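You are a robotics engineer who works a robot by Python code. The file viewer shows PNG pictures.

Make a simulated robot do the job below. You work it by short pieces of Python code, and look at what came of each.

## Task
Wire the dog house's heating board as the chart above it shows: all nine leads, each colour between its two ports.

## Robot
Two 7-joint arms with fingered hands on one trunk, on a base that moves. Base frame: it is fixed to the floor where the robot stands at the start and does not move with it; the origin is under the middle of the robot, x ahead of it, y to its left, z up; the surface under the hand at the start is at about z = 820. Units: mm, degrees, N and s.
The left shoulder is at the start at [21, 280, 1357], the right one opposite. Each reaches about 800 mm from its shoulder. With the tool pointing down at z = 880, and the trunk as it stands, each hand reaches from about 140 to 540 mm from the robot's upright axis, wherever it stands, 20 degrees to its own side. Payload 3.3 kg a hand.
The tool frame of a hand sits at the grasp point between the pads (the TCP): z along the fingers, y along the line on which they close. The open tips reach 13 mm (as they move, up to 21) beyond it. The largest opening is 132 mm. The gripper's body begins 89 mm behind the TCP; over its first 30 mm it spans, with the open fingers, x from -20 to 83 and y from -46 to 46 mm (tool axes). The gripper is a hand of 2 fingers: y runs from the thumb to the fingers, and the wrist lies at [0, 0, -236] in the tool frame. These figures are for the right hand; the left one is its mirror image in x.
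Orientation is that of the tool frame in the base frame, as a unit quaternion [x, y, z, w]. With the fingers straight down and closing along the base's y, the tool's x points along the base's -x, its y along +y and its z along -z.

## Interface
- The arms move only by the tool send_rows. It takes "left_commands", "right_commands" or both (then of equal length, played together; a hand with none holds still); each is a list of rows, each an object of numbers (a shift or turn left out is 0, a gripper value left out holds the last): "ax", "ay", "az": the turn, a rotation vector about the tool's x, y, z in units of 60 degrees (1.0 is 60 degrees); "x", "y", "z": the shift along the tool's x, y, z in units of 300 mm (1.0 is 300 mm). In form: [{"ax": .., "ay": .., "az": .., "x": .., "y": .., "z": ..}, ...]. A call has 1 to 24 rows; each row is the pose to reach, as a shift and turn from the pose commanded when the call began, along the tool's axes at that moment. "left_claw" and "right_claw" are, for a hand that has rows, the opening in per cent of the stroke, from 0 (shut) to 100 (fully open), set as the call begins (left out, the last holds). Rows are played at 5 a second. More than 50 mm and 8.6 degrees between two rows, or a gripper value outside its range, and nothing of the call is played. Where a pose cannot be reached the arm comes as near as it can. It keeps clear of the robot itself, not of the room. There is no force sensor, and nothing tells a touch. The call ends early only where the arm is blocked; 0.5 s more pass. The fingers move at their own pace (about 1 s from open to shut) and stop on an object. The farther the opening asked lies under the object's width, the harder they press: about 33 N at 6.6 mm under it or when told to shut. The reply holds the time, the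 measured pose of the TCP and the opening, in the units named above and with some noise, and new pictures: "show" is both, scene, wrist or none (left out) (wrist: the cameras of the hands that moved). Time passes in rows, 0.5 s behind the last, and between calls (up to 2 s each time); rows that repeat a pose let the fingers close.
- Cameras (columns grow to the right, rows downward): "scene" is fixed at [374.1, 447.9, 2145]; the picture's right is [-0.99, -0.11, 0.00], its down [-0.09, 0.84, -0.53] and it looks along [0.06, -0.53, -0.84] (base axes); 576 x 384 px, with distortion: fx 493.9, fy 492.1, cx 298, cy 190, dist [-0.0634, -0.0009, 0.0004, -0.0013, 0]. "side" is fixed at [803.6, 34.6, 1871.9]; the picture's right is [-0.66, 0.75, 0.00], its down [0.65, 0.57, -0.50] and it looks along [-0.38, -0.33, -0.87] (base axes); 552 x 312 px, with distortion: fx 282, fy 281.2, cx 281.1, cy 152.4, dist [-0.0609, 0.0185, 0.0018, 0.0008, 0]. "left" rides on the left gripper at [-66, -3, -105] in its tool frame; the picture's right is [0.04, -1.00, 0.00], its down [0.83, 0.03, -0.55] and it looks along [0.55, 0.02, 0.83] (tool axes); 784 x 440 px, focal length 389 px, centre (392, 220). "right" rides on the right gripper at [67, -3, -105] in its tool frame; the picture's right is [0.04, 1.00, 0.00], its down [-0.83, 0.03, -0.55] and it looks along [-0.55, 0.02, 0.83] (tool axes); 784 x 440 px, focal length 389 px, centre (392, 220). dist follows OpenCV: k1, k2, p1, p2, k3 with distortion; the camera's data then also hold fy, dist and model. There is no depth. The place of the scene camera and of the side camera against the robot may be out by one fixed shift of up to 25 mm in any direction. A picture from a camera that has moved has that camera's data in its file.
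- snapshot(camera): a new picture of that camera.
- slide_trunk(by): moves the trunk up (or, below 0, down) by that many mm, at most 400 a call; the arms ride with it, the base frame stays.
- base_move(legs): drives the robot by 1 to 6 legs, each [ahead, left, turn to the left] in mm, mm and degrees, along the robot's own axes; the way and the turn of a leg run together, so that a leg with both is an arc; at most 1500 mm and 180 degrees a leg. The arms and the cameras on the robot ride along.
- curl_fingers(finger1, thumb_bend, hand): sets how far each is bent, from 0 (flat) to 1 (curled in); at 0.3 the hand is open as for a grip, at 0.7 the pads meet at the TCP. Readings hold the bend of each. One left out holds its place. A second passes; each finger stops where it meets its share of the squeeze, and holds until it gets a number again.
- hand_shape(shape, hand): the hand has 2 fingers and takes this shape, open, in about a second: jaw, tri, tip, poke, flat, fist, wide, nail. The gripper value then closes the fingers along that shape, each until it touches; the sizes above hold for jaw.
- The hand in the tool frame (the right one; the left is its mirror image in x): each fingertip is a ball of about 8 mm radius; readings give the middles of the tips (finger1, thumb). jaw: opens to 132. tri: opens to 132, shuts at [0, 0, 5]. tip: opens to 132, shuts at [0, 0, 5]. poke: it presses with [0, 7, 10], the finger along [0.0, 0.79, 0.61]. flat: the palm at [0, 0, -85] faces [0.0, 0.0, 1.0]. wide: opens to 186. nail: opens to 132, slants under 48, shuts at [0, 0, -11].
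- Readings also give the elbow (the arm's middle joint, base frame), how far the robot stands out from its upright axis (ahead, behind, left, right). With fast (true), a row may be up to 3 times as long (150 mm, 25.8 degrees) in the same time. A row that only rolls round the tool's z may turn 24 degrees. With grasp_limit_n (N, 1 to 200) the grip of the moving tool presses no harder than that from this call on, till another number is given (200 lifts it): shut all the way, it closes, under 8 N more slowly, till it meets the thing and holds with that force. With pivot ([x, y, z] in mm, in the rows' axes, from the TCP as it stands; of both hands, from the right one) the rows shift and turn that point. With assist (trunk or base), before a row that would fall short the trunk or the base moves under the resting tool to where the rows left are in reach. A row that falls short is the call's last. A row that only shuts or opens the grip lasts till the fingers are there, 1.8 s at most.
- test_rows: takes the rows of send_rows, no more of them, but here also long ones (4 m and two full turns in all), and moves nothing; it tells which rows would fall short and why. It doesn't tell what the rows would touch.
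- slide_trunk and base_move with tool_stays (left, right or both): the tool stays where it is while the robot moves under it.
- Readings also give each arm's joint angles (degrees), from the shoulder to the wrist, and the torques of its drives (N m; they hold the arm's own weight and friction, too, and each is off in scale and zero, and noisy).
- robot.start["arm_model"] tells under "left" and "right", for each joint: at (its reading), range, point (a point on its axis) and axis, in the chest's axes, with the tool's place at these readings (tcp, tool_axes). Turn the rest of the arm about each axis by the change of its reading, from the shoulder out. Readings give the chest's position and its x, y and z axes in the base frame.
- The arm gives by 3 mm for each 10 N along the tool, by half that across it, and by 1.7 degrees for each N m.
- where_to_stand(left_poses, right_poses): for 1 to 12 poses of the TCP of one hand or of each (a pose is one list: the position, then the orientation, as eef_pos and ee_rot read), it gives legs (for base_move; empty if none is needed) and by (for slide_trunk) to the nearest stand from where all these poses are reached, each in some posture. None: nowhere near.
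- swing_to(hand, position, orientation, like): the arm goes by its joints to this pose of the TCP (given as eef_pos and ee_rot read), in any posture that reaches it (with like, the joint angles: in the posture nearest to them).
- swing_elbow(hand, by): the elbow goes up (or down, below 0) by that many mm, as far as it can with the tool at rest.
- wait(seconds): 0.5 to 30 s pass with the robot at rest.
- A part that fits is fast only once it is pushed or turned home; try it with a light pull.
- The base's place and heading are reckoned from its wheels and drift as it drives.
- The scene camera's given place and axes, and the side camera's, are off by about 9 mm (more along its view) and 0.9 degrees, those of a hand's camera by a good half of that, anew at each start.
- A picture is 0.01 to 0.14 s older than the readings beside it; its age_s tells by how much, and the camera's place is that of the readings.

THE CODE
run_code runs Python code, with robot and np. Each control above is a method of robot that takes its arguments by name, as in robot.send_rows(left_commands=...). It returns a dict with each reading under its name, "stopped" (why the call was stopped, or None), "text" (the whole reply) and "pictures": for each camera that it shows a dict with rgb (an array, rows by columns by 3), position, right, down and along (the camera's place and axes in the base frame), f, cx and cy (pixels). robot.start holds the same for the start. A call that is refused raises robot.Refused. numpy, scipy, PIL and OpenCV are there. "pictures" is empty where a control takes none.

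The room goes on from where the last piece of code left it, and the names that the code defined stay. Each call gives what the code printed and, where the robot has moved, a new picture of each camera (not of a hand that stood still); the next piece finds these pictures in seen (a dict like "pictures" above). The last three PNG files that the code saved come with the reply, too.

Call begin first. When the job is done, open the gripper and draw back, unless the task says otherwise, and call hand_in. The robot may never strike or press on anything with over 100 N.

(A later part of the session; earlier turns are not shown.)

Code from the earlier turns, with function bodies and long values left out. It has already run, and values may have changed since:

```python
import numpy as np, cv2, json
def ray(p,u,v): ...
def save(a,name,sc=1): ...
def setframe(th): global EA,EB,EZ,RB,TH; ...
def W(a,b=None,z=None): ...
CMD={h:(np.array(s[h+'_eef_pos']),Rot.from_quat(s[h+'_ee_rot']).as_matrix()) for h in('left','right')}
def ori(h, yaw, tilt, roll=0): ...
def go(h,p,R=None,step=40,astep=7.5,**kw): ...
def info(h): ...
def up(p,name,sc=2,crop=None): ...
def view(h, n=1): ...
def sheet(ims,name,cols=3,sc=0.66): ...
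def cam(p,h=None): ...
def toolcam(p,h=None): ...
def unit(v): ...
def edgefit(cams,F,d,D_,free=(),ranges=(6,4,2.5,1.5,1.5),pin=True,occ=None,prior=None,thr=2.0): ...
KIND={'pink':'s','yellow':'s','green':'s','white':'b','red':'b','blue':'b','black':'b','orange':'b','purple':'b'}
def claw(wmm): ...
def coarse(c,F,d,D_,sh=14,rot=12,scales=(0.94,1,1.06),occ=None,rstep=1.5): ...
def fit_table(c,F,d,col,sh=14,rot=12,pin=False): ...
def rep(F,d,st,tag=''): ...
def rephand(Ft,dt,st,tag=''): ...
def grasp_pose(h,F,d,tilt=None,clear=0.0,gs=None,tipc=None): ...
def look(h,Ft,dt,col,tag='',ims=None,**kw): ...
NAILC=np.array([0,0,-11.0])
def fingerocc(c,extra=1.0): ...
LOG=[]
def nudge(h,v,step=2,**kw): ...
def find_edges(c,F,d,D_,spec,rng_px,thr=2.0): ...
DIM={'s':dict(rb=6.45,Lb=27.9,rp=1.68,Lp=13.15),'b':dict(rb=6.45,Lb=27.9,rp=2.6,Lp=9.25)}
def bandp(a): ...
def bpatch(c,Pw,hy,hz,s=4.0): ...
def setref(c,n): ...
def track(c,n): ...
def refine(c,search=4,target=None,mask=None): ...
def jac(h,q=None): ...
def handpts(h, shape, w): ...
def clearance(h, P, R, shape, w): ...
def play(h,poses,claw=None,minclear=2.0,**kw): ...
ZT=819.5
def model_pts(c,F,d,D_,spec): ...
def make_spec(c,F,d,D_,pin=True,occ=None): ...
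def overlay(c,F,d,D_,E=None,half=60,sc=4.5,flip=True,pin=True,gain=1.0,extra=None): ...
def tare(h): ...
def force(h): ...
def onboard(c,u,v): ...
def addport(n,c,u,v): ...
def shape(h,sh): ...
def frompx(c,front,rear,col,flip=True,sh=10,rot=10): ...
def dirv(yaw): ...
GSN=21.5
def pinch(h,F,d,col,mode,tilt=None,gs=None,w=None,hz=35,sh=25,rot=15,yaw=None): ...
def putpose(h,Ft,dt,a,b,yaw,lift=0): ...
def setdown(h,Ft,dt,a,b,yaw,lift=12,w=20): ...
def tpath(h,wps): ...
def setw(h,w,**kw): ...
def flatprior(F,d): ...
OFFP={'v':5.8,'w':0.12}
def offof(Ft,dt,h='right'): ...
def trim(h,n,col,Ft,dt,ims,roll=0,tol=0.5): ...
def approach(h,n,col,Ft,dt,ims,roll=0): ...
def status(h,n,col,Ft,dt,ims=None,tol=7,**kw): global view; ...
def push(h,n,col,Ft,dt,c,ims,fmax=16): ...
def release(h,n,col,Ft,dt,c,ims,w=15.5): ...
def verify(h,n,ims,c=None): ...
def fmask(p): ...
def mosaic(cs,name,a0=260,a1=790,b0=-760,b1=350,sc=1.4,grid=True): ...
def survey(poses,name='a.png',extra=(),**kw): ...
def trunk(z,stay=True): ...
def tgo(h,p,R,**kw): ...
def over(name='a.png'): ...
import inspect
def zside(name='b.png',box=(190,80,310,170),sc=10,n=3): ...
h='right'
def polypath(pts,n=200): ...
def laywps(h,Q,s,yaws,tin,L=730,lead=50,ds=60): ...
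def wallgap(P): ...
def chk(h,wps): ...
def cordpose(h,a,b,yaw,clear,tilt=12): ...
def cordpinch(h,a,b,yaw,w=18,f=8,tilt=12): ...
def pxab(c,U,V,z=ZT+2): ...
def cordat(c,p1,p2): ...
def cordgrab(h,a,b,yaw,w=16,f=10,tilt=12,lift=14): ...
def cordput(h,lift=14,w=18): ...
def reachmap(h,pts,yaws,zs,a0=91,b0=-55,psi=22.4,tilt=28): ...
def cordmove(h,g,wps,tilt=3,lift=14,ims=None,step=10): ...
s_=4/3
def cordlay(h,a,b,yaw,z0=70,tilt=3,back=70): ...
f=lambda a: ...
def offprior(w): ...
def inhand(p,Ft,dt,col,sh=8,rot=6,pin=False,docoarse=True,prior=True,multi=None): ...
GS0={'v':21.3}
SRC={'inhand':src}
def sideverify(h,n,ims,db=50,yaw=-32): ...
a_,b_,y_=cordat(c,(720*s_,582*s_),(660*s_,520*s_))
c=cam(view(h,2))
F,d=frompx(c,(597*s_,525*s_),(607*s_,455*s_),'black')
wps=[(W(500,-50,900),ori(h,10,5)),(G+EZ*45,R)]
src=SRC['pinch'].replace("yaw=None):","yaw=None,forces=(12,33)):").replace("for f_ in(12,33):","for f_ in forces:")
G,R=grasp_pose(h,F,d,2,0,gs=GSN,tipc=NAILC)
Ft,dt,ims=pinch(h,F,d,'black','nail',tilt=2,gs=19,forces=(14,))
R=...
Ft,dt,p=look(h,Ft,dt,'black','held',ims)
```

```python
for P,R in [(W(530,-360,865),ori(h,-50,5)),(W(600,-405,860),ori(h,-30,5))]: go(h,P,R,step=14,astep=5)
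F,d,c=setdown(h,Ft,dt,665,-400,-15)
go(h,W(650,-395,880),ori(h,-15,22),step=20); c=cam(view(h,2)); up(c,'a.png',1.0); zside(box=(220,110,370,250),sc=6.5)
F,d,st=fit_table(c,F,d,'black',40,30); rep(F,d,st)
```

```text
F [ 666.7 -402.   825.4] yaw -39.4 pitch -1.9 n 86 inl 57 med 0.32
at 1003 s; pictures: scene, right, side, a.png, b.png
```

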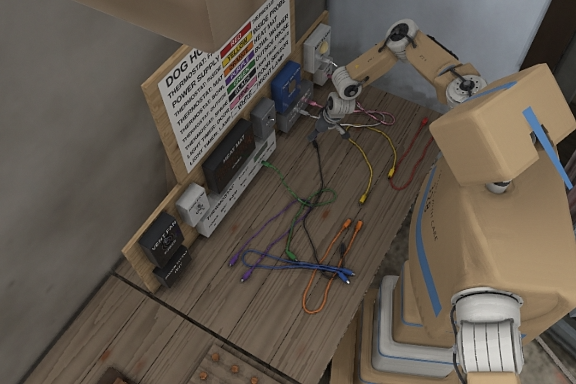

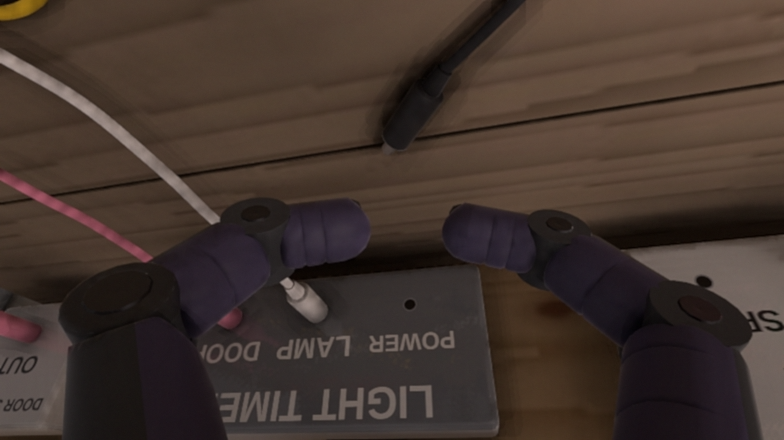

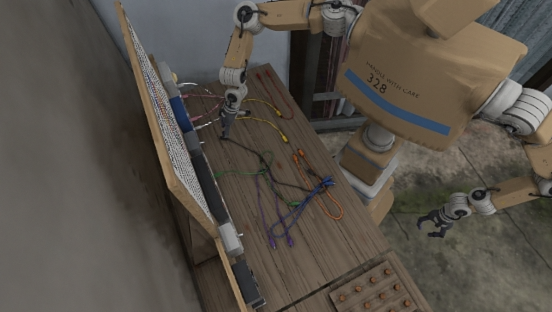

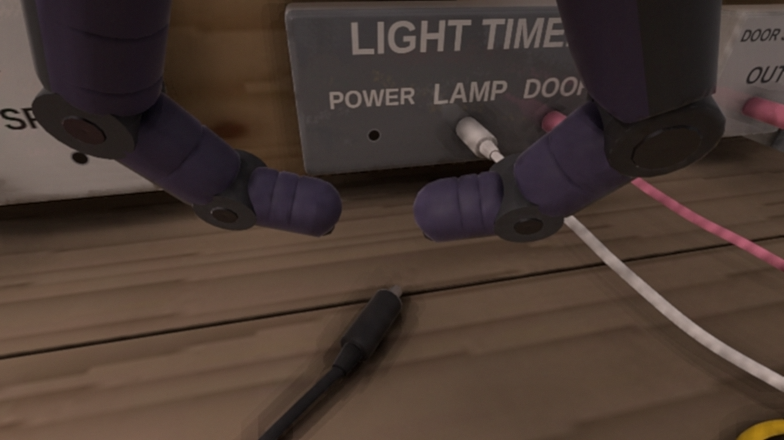

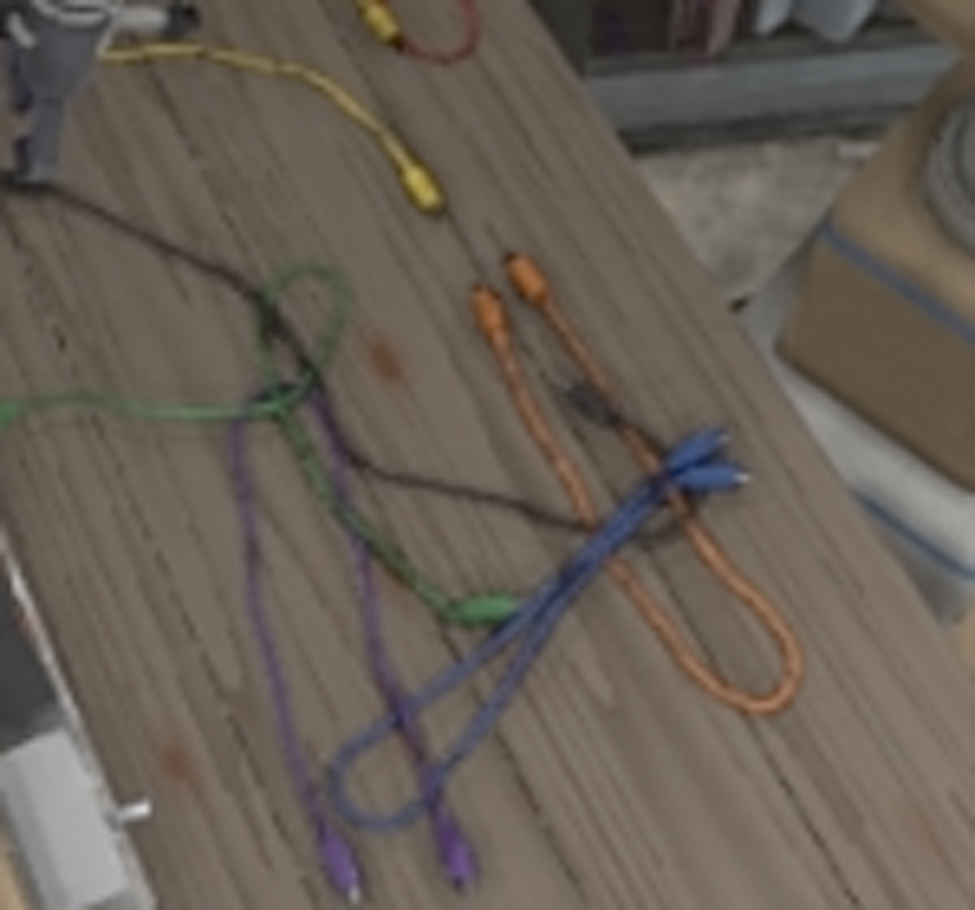

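```python
Ft,dt,ims=pinch(h,F,d,'black','nail'); ims=ims[-2:]
go(h,W(670,-420,880),ori(h,-38,28),step=14); go(h,W(690,-490,925),ori(h,-35,32),step=14); go(h,W(688,-415,885),ori(h,-5,28),step=18,astep=6)
Ft,dt,p=look(h,Ft,dt,'black','held',None)
Ft,dt,c,e=approach(h,'L_POWER','black',Ft,dt,ims); sheet(ims,'a.png',4,0.75); info(h)
```

```text
hover F [ 666.5 -400.5  825.9] yaw -39.4 pitch -0.4 n 91 inl 64 med 0.21
near F [ 667.1 -402.9  825.7] yaw -39.6 pitch -1.2 n 90 inl 55 med 0.36
down: along 1.6 side -0.8 up 3.3 z 829.1 lag 0.4 F [ 0.  1. -3.]
held (w0 9.9) Ft [-19.02  -1.17   4.85] tilt 27.3 side -1.8 gs 24.1 off [2.4 0.2 4.7] n 68 inl 44 med 0.24 w 7.7
held Ft [-21.02  -1.24   6.74] tilt 24.4 side -2.8 gs 26.4 off [3.  0.7 6.7] n 68 inl 48 med 0.20 w 7.6
 TIP [-23.9   1.8  -1. ] y/p 0.2 6.1 | tilt 18.1 gs 28.9 off 11.9 fit 49/68 w 7.6 | 1 (0.96, 47, 0) res 0.8 lag [ 1.5 -1.3  0.7] F [-1. -0.  1.]
 TIP [-31.5  -0.7   4.8] y/p -0.3 -2.2 | tilt 20.2 gs 19.2 off 5.3 fit 49/62 w 6.2 | 1 (0.97, 48, 0) res 2.0 lag [ 2.2 -1.6  1.4] F [-1.  0.  2.]
 TIP [-7.7  0.4 -0.4] y/p 1.1 1.1 | tilt 19.4 gs 19.3 off 5.3 fit 37/60 w 6.1 | 1 (0.86, 23, 3) res 2.1 lag [ 1.9 -1.   2.3] F [-1. -1.  3.]
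 TIP [-5.5 -0.1  0.1] y/p 0.3 0.1 | tilt 19.2 gs 19.4 off 5.0 fit 30/62 w 6.7 | 0 (0.82, 24, 3) res 1.3 lag [ 1.6 -0.8  2.5] F [-1. -0.  3.]
 TIP [-4.5 -0.1  0.2] y/p 0.5 -0.4 | tilt 19.5 gs 19.4 off 5.0 fit 31/63 w 6.7 | 0 (0.8, 22, 3) res 1.2 lag [ 2.6 -0.7  2.1] F [-2. -0.  5.]
 TIP [-3.4 -0.9 -0.1] y/p -0.7 0.9 | tilt 18.3 gs 19.1 off 5.1 fit 40/60 w 6.7 | 0 (0.77, 22, 3) res 1.6 lag [ 2.3 -0.7  2.9] F [-2. -0.  4.]
 TIP [-2.  -0.4  0.2] y/p -0.6 0.6 | tilt 18.6 gs 19.2 off 5.0 fit 37/60 w 6.7 | 0 (None, 19, 3) res 0.8 lag [ 2.  -0.9  2.5] F [-2. -0.  5.]
right abz [ 729.  -412.2  859.1] cmd [ 730.3 -412.4  860.5] w 6.7 q [68.7, 53.6, -111.6, 52.8, -33.5, 2.6, 28.7] elbow [ 463. -440. 1268.] t 1026.7
at 1027 s; pictures: scene, right, side, a.png
```

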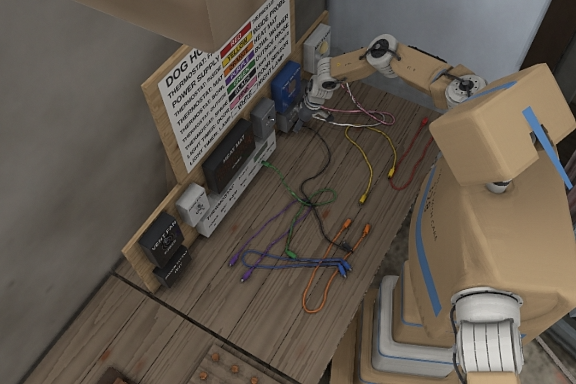

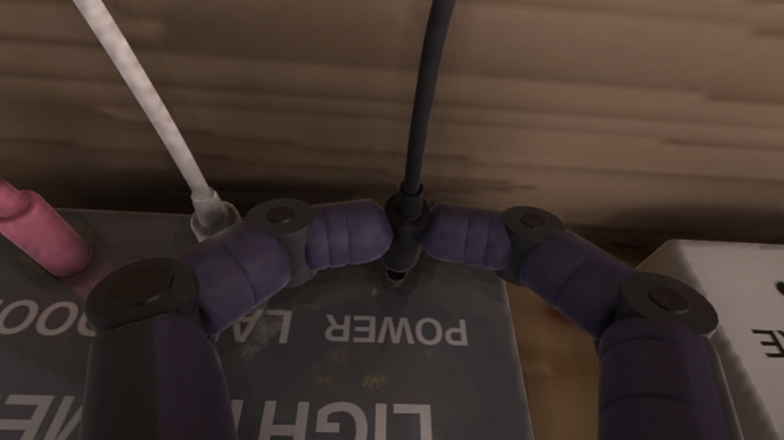

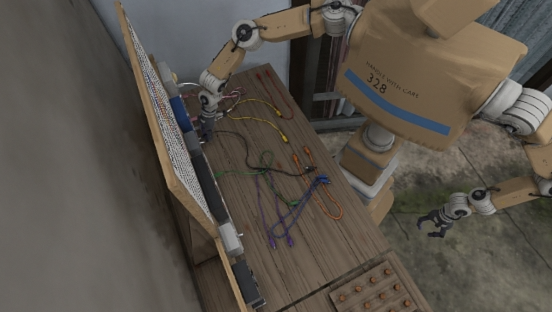

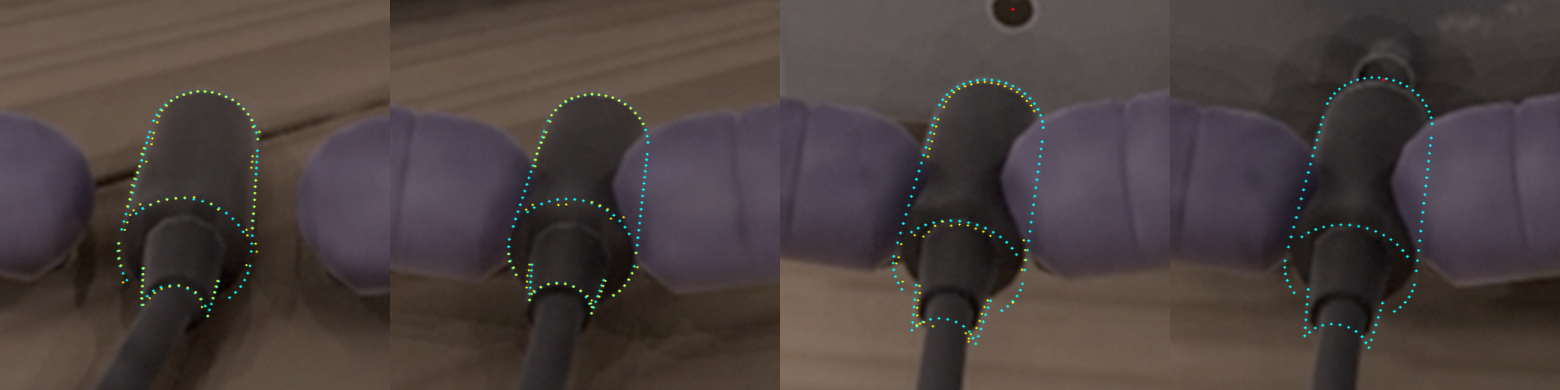

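```python
f=lambda a,g=2.6: cv2.resize(np.clip(255*(a/255*g)**0.8,0,255).astype(np.uint8),None,fx=6,fy=6,interpolation=cv2.INTER_CUBIC)
cr=lambda p:p['rgb'][165:295,362:448][::-1,::-1].astype(float)
save(np.hstack([f(cr(p)),f(cr(LOG[-7])),f(cr(LOG[-1]))]),'a.png')
```

```text
at 1027 s; pictures: a.png
```

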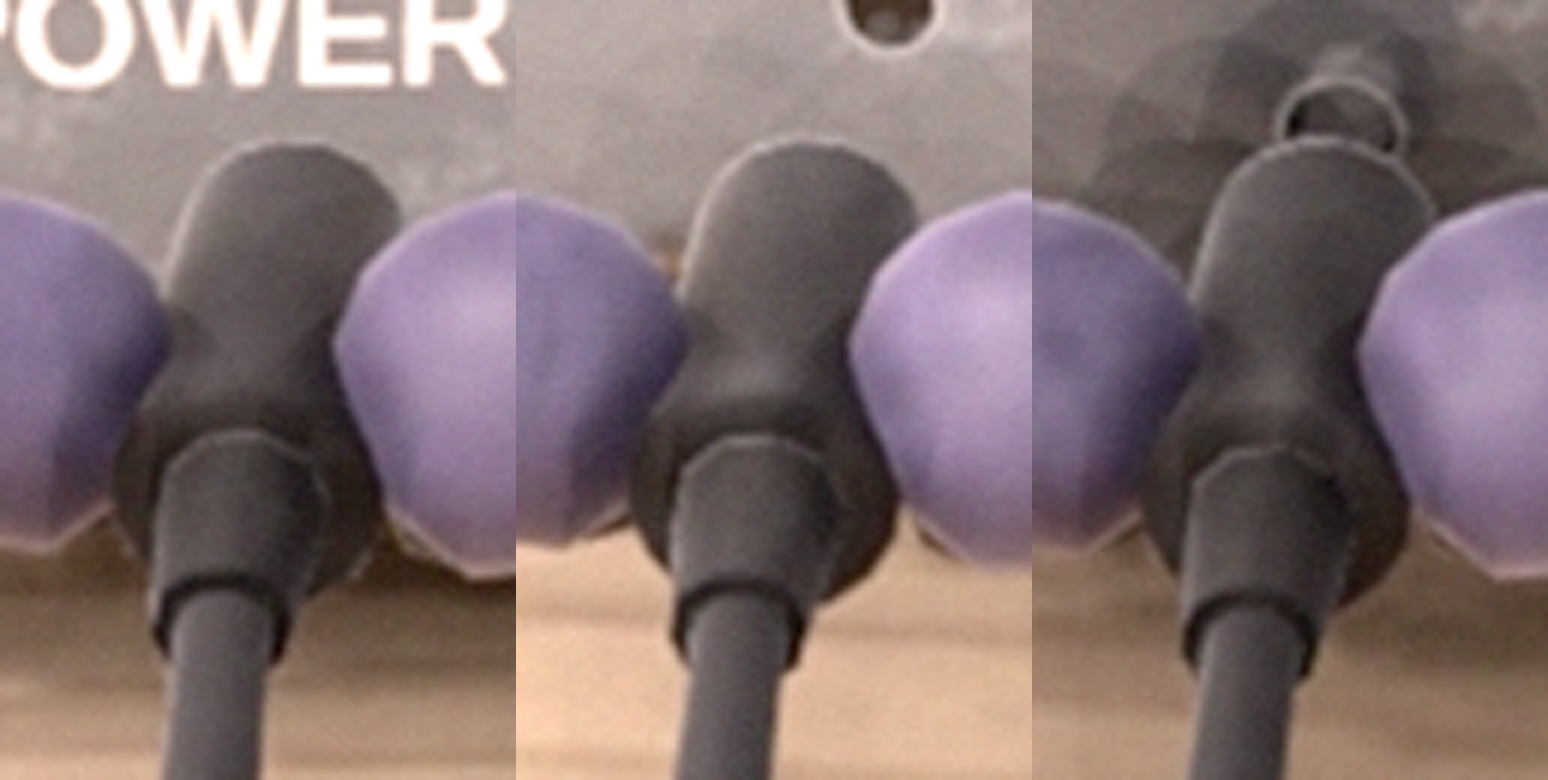

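```python
def multifit(p,Ft,dt,col,tilts=range(14,31,2),verbose=True,free=('shr',)):
    tc=toolcam(p); tc['intool']=True; D_=DIM[KIND[col]]; occ=fingerocc(tc,-1.0); h=p['h']; sg=1 if h=='right' else -1
    mid=np.array([0,tc['tips'][:,1].mean(),-10.9]); v=offprior(p['w'])+OFFP.get('d',0); o=tc['position']
    pr=lambda F,d: np.r_[np.full(200,(offof(F,d,h)-v)*0.2),np.full(200,((F-mid)@d-GS0['v']+0.09*(28-np.degrees(np.arctan2(d[2],-sg*d[0]))))*0.11)]
    out=[]
    for t in tilts:
        d0=unit([-sg*np.cos(np.radians(t)),dt[1],np.sin(np.radians(t))]); nn=unit([sg*d0[2],0,-sg*d0[0]]); F0=mid+nn*v+d0*(GS0['v']-0.09*(28-t))
        (a,b),sco=coarse(tc,F0,d0,D_,6,4,(1.0,),occ,rstep=1)
        Fa=o+ray(tc,*a)[1]*np.linalg.norm(F0-o); Fb=o+ray(tc,*b)[1]*np.linalg.norm(F0-d0*28-o)
        F_,d_,D2,st=edgefit([tc],Fa,unit(Fa-Fb),D_,free=free,ranges=(2,1.5,1.5),occ=occ,pin=False,prior=pr)
        st['tc']=tc; st['shr']=D2['rb']-D_['rb']; s_=(F_-mid)@d_; st['gs']=s_; st['off']=F_-d_*s_-mid; st['sco']=sco
        if verbose: rephand(F_,d_,st,'t %d sco %.2f shr %.2f'%(t,sco,st['shr']))
        out.append((F_,d_,st))
    return out
print(GS0); o_=multifit(LOG[-1],Ft,dt,'black')
sheet([overlay(s['tc'],F_,d_,DIM['b'],s['E'][0],70,3.715,gain=2.4)[:520,:520] for F_,d_,s in o_[2:8]],'a.png',3,1)
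```

```text
{'v': np.float64(20.404289796429563)}
t 14 sco 1.33 shr 0.09 Ft [-16.37  -1.32   0.56] tilt 20.4 side -3.1 gs 19.3 off [1.7 0.4 4.7] n 45 inl 38 med 0.15 w 6.7
t 16 sco 1.47 shr -0.04 Ft [-18.84  -1.63  -0.31] tilt 17.6 side -2.8 gs 21.2 off [1.3 0.1 4.2] n 63 inl 36 med 0.41 w 6.7
t 18 sco 1.67 shr -0.06 Ft [-18.87  -1.58  -0.27] tilt 17.7 side -2.7 gs 21.2 off [1.3 0.1 4.2] n 64 inl 42 med 0.38 w 6.7
t 20 sco 1.78 shr -0.02 Ft [-18.84  -1.61  -0.2 ] tilt 17.9 side -2.8 gs 21.2 off [1.3 0.1 4.2] n 66 inl 39 med 0.46 w 6.7
t 22 sco 1.69 shr -0.01 Ft [-17.06  -1.15   1.36] tilt 22.9 side -1.8 gs 20.5 off [1.8 0.1 4.3] n 68 inl 49 med 0.26 w 6.7
t 24 sco 1.89 shr -0.02 Ft [-17.06  -1.15   1.36] tilt 22.9 side -1.8 gs 20.5 off [1.8 0.2 4.3] n 67 inl 50 med 0.27 w 6.7
t 26 sco 1.93 shr 0.08 Ft [-17.32  -1.11   1.91] tilt 24.6 side -1.5 gs 21.1 off [1.8 0.1 4. ] n 68 inl 46 med 0.19 w 6.7
t 28 sco 1.74 shr -0.00 Ft [-16.83  -0.76   2.33] tilt 25.9 side -0.9 gs 20.9 off [2.  0.2 4.1] n 68 inl 41 med 0.31 w 6.7
t 30 sco 1.63 shr 0.00 Ft [-16.82  -0.77   2.33] tilt 25.9 side -1.0 gs 20.9 off [2.  0.2 4.1] n 67 inl 40 med 0.27 w 6.7
at 1027 s; pictures: a.png
```

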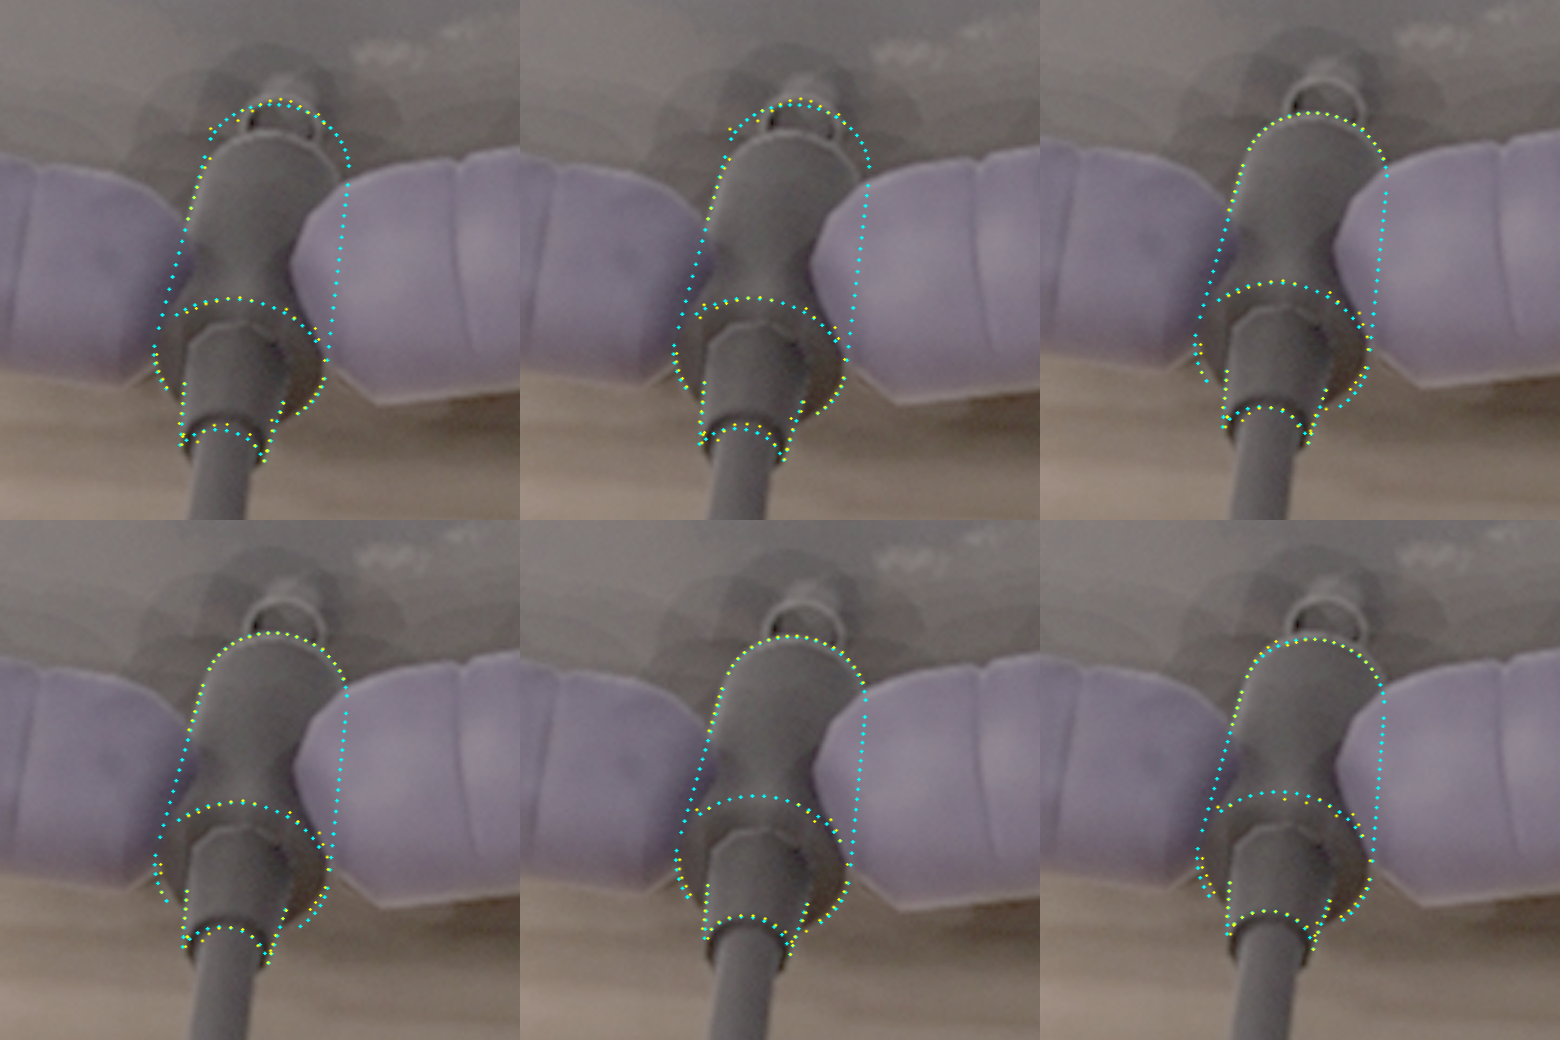

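```python
src=inspect.getsource(find_edges)
src=src.replace("        if not pk: continue\n","""        if spec[i][0] in('rend','rear'):
            cc=proj(c,F-d*(D_['Le'] if spec[i][0]=='rend' else D_['Lb']))[0]; sgn=np.sign((cc-uv[i])@nr[i]); lum=gaussian_filter1d(prof[i].sum(1),2.0,order=1)*sgn
            pk=[j for j in pk if lum[j]<0]
        if not pk: continue
""")
SRC['find_edges']=src; exec(src)
def offprior(w): return float(np.clip(5.1+(5.8-w)*0.45,4.0,6.0))
inhand_old=inhand
def inhand(p,Ft,dt,col,sh=8,rot=6,pin=False,docoarse=True,prior=True,multi=None):
    h=p['h']; sg=1 if h=='right' else -1; t0=np.degrees(np.arctan2(dt[2],-sg*dt[0]))
    if p['tips'][:,2].mean()>-4 or p['w']<2 or t0<9: return inhand_old(p,Ft,dt,col,sh,rot,pin,docoarse,prior,multi)
    if docoarse:
        o_=multifit(p,Ft,dt,col,tilts=t0+np.array(multi or (-10,-8,-6,-4,-2,0,2,4)),verbose=False,free=())
        return max(o_,key=lambda r:r[2]['inl']-20*r[2]['med']+25*r[2]['sco'])
    tc=toolcam(p); tc['intool']=True; occ=fingerocc(tc,-1.0); mid=np.array([0,tc['tips'][:,1].mean(),-10.9]); v=offprior(p['w'])+OFFP.get('d',0)
    pr=lambda F,d: np.r_[np.full(200,(offof(F,d,h)-v)*0.2),np.full(200,((F-mid)@d-GS0['v']+0.09*(28-np.degrees(np.arctan2(d[2],-sg*d[0]))))*0.11)]
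    F_,d_,D2,st=edgefit([tc],Ft,dt,DIM[KIND[col]],ranges=(2.2,1.5,1.5),occ=occ,pin=False,prior=pr)
    st['tc']=tc; s_=(F_-mid)@d_; st['gs']=s_; st['off']=F_-d_*s_-mid; return F_,d_,st
F1,d1=o_[6][:2]
for p_ in LOG[-7:]:
    F2,d2,st=inhand(p_,F1,d1,'black'); rephand(F2,d2,st,'sco %.2f'%st['sco'])
Ft,dt=F2,d2
```

```text
sco 2.32 Ft [-16.79  -1.66   2.13] tilt 26.7 side -1.9 gs 20.9 off [ 1.8 -0.3  3.6] n 66 inl 42 med 0.31 w 7.6
sco 2.37 Ft [-16.93  -0.86   2.4 ] tilt 26.0 side -1.3 gs 21.0 off [2.  0.3 4.1] n 66 inl 38 med 0.40 w 6.2
sco 2.04 Ft [-17.47  -1.     1.98] tilt 24.6 side -1.6 gs 21.3 off [1.8 0.2 4. ] n 63 inl 46 med 0.31 w 6.1
sco 1.99 Ft [-17.28  -1.04   1.76] tilt 24.7 side -1.6 gs 21.0 off [1.8 0.2 3.9] n 61 inl 47 med 0.23 w 6.7
sco 2.01 Ft [-17.28  -1.08   1.76] tilt 24.7 side -1.4 gs 21.0 off [1.8 0.1 3.9] n 67 inl 52 med 0.31 w 6.7
sco 2.01 Ft [-17.27  -1.1    1.74] tilt 24.7 side -1.5 gs 21.0 off [1.8 0.1 3.9] n 64 inl 52 med 0.24 w 6.7
sco 1.94 Ft [-17.26  -1.1    1.71] tilt 24.6 side -1.5 gs 20.9 off [1.8 0.1 3.9] n 64 inl 47 med 0.26 w 6.7
at 1027 s; pictures: none, as the robot has not moved
```

```python
nudge(h,[-10,0,0],step=5); ims=[]
Ft,dt,c,e=approach(h,'L_POWER','black',Ft,dt,ims)
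if max(abs(e[1]),abs(e[2]))<0.8:
    Ft,dt,c,e,ok=push(h,'L_POWER','black',Ft,dt,c,ims)
    if ok: release(h,'L_POWER','black',Ft,dt,c,ims)
sheet(ims,'a.png',4,0.75); info(h)
```

```text
TIP [-28.6   1.9  -3.3] y/p 0.8 -1.1 | tilt 25.3 gs 21.0 off 4.7 fit 39/65 w 5.9 | 2 (0.98, 48, 0) res 1.0 lag [ 2.6 -1.6  2.3] F [-1. -0.  1.]
 TIP [-20.2   0.5  -0.2] y/p 0.4 0.3 | tilt 25.2 gs 20.9 off 4.7 fit 36/64 w 5.9 | 2 (0.96, 48, 0) res 1.3 lag [ 1.8 -1.9  2.7] F [-1. -0.  2.]
 TIP [-9.3 -1.1 -0.1] y/p -0.1 -0.1 | tilt 25.4 gs 20.8 off 4.7 fit 39/67 w 5.9 | 0 (0.95, 21, 3) res 0.6 lag [ 2.9 -0.8  2.7] F [-1. -0.  2.]
 TIP [-2.5  0.   0.7] y/p -0.2 -0.1 | tilt 25.3 gs 20.8 off 4.7 fit 38/66 w 5.9 | 0 (None, None, 3) res 1.1 lag [ 1.9 -1.3  2. ] F [-1. -1.  2.]
 TIP [-2.4 -0.5 -0.1] y/p -0.1 -0.0 | tilt 25.3 gs 20.8 off 4.7 fit 36/64 w 5.9 | 0 (None, None, 3) res 1.4 lag [ 2.3 -0.7  2.5] F [-1. -0.  2.]
 TIP [-1.3  0.3  0.1] y/p -0.1 0.1 | tilt 25.3 gs 20.8 off 4.7 fit 37/67 w 5.9 | 0 (None, None, 3) res 1.1 lag [ 1.5 -1.3  2.4] F [-2. -0.  4.]
depth/force -0.6/2 0.6/2 2.0/4 2.3/6 2.6/5 3.2/7 4.1/8 4.6/11 8.7/9 8.9/9 8.9/13 8.9/15
TIP [ 8.9  0.3 -0.5] y/p 0.1 -0.4 | tilt 25.4 gs 20.8 off 4.7 fit 48/69 w 5.8 | 0 (None, None, 3) res 2.1 lag [ 9.8 -1.1  2.8] F [15. -1.  0.]
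seated 8.9 of 9.25
pull TIP [ 8.4  0.3 -0.4] y/p -0.4 -1.1 | tilt 26.5 gs 21.1 off 4.9 fit 44/65 w 5.0 | 0 (None, None, 3) res 1.2 lag [ 0.6 -1.4  2.1] F [-3.  1.  1.]
right abz [ 690.8 -412.   904.4] cmd [ 692.6 -412.4  905.7] w 15.1 q [73.0, 70.0, -109.4, 83.6, -33.0, -16.7, 32.7] elbow [ 428. -503. 1304.] t 1055.1
at 1055 s; pictures: scene, right, side, a.png
```

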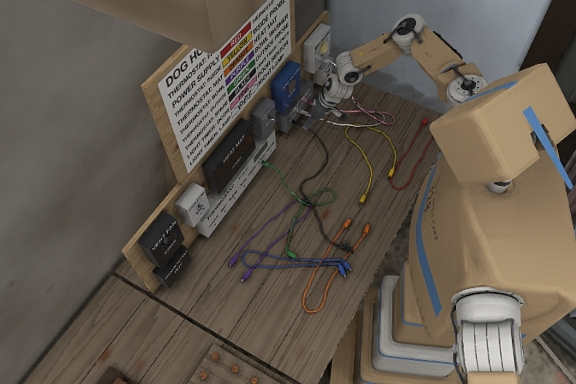

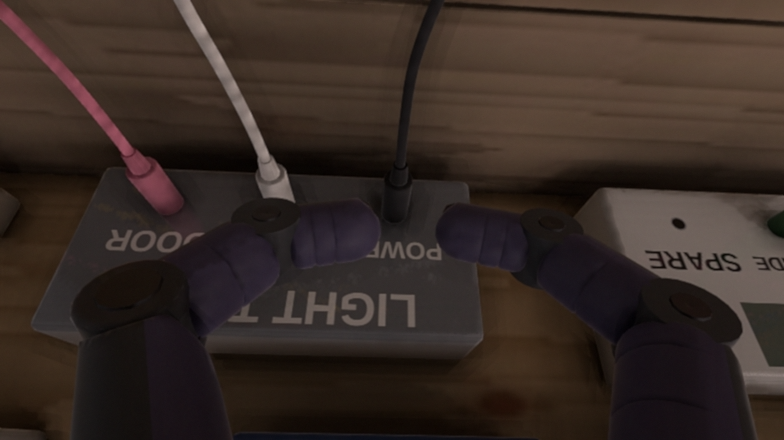

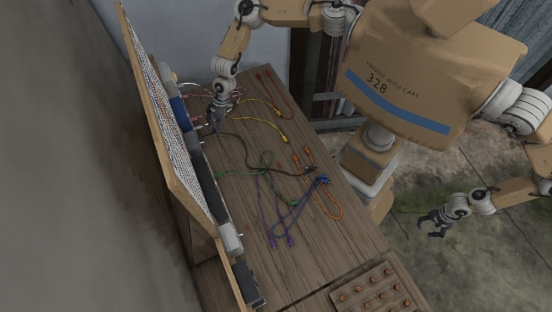

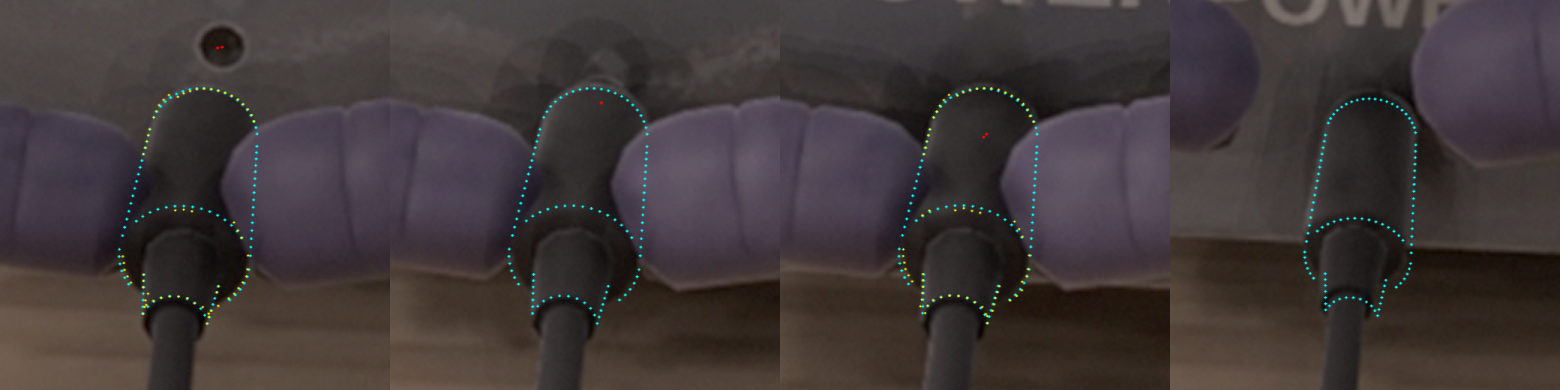

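```python
ims=[]; sideverify(h,'L_POWER',ims)
go(h,W(560,-280,950),ori(h,30,15),step=30); go(h,W(440,-140,930),ori(h,100,3),step=30)
c=cam(view(h,2)); up(c,'b.png',1.5); sheet(ims,'a.png',1,0.7)
```

```text
L_POWER black gap to face 0.30 fit 55 100 ports 1
at 1066 s; pictures: scene, right, side, b.png, a.png
```

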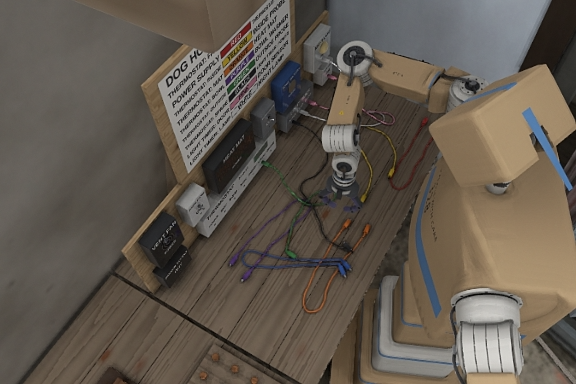

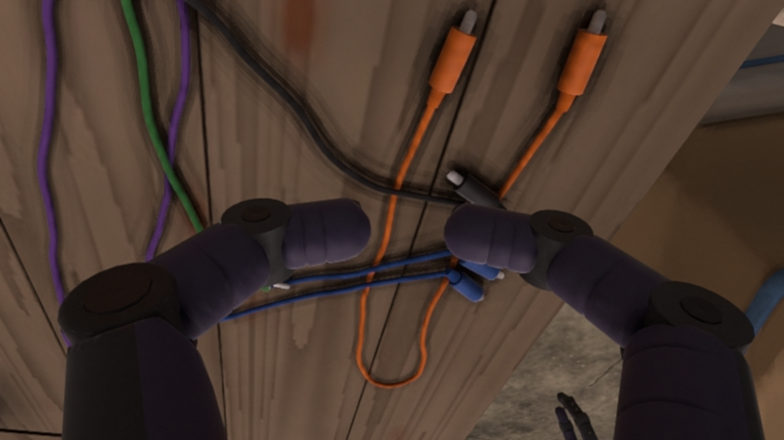

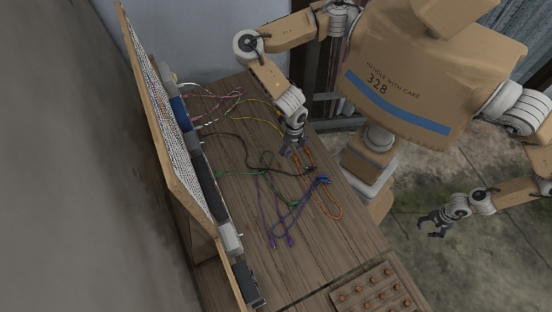

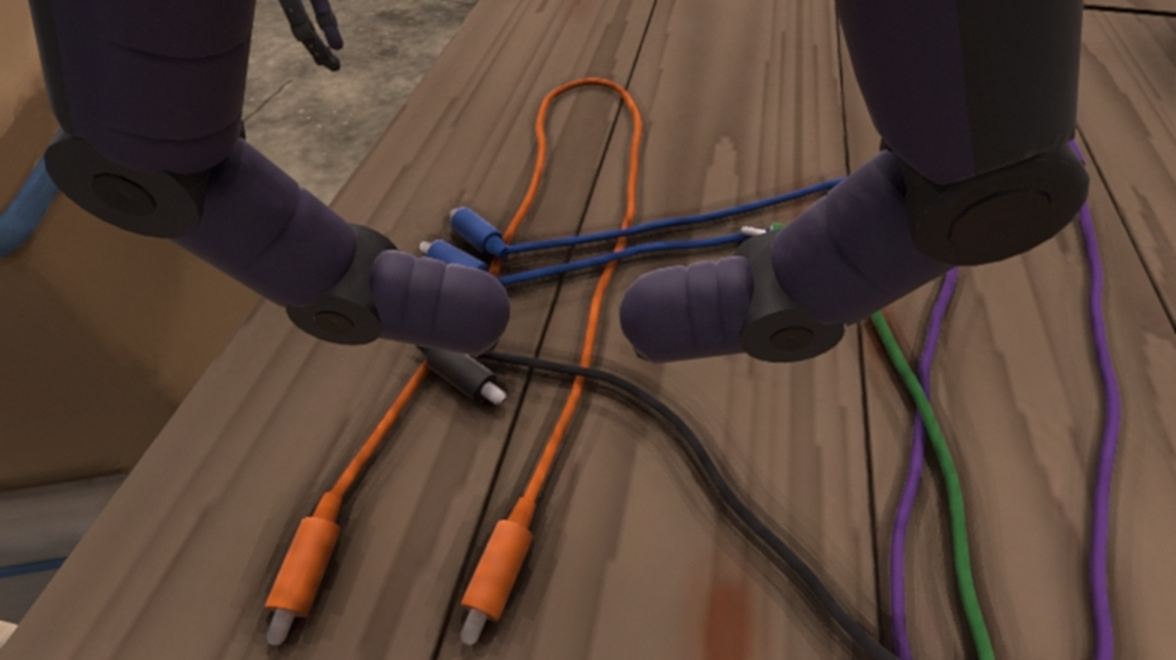

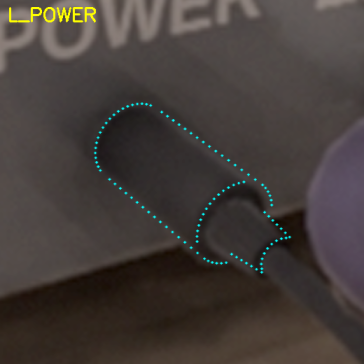

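```python
print(pxab(c,420*s_,345*s_,ZT+8))
a_,b_,y_=cordat(c,(668*s_,415*s_),(625*s_,385*s_))
c1=cordgrab(h,a_,b_,y_,tilt=3)
go(h,*cordpose(h,a_+5,b_-5,y_,110,3),step=12); go(h,*cordpose(h,500,-230,90,120,3),step=14,astep=6); go(h,*cordpose(h,600,-300,15,115,3),step=14,astep=6)
p=view(h,2); up(p,'a.png',1.0); zside(box=(200,90,330,200),sc=7)
```

```text
[357.2534458  -83.06746301]
cord [453. -85.] 152
F [ 0.  0. -1.]
at 1083 s; pictures: scene, right, side, a.png, b.png
```

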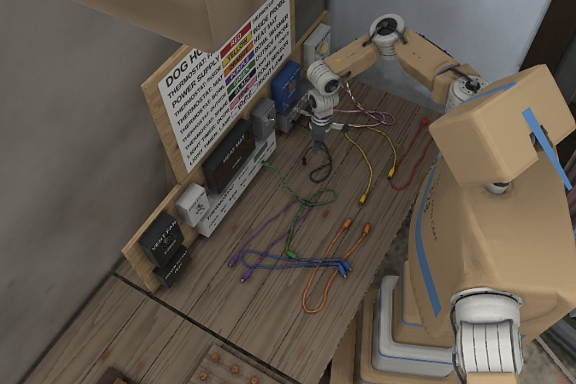

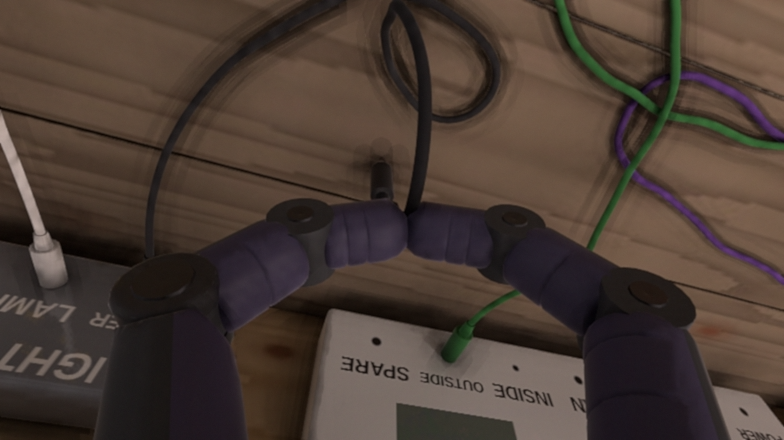

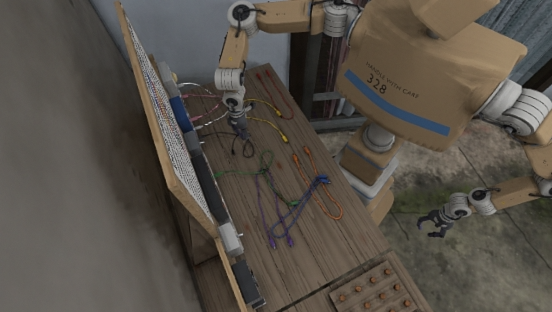

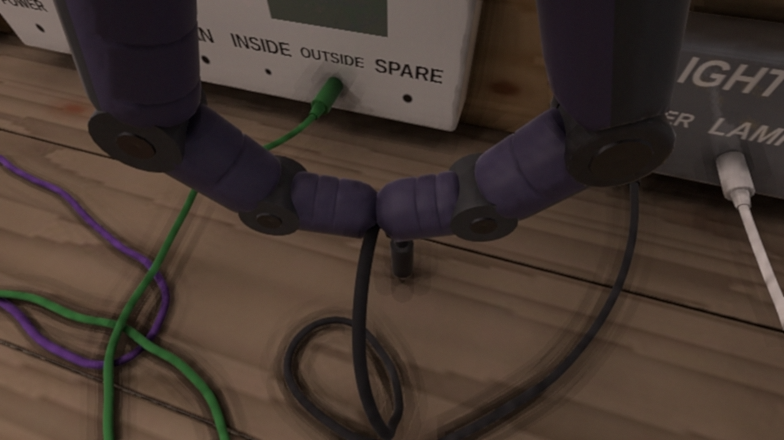

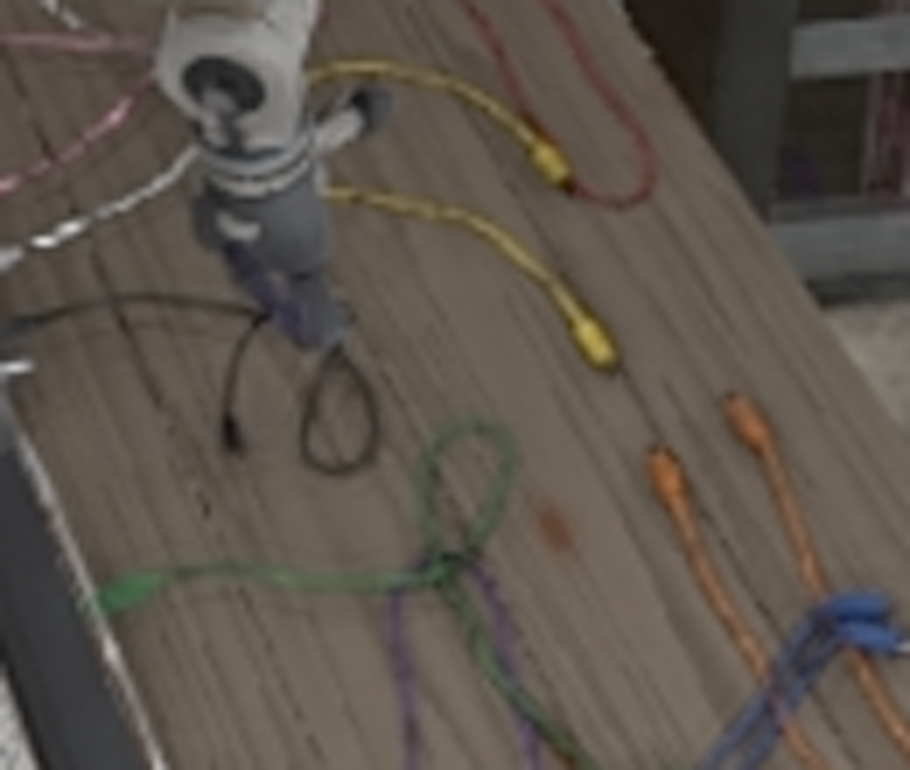

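```python
def cordlay(h,a,b,yaw,z0=70,tilt=3,back=70,zr=3):
    u=np.array([np.cos(np.radians(yaw)),np.sin(np.radians(yaw))])
    for s,z in [(0,z0),(0.25,z0*0.8),(0.5,z0*0.55),(0.75,z0*0.3),(1.0,zr+4)]:
        x=np.array([a,b])-u*back*s; go(h,*cordpose(h,x[0],x[1],yaw,z,tilt),step=8)
    go(h,*cordpose(h,x[0],x[1],yaw,zr,tilt),step=6); play(h,[CMD[h]]*3,claw=claw(20)); go(h,CMD[h][0]+EZ*55,step=14)
    return x
x=cordlay(h,612,-290,10,z0=100,back=75,zr=10)
go(h,W(600,-290,920),ori(h,10,10)); c=cam(view(h,2)); up(c,'a.png',1.5)
```

```text
at 1094 s; pictures: scene, right, side, a.png
```

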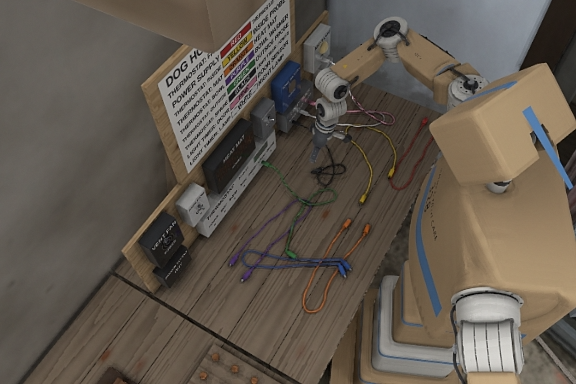

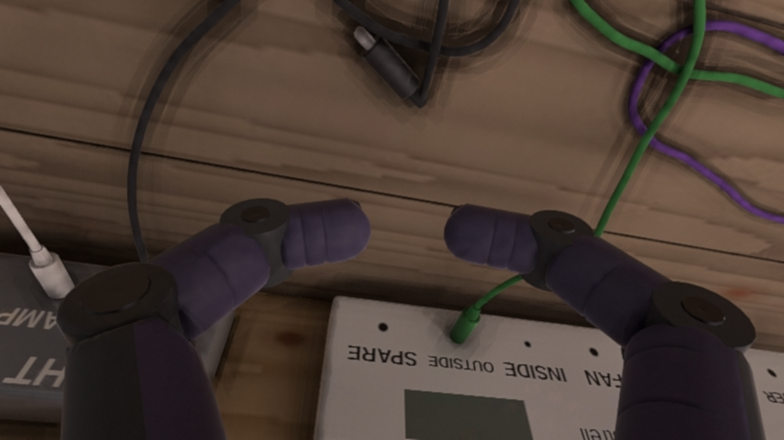

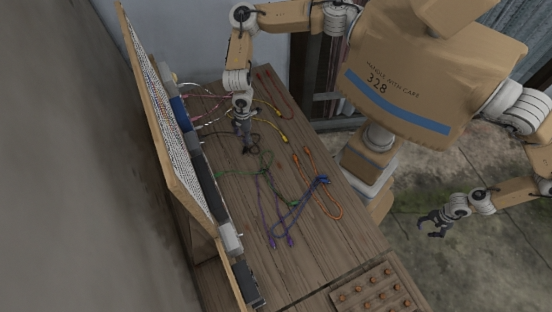

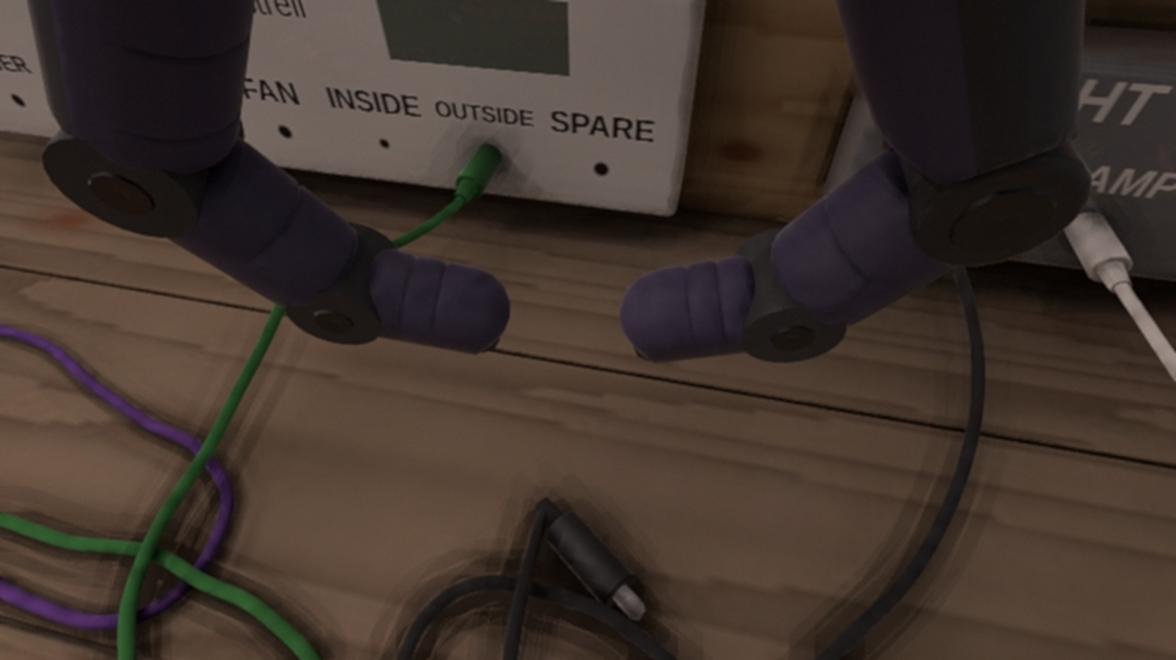

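```python
go(h,W(520,-285,900),ori(h,5,3)); c=cam(view(h,2)); c['rgb0']=c['rgb']
def upb(c,name,sc=1.5,g=0.7): save(np.clip(255*(c['rgb'][::-1,::-1]/255.)**g,0,255).astype(np.uint8),name,sc)
upb(c,'a.png')
```

```text
at 1096 s; pictures: scene, right, side, a.png
```

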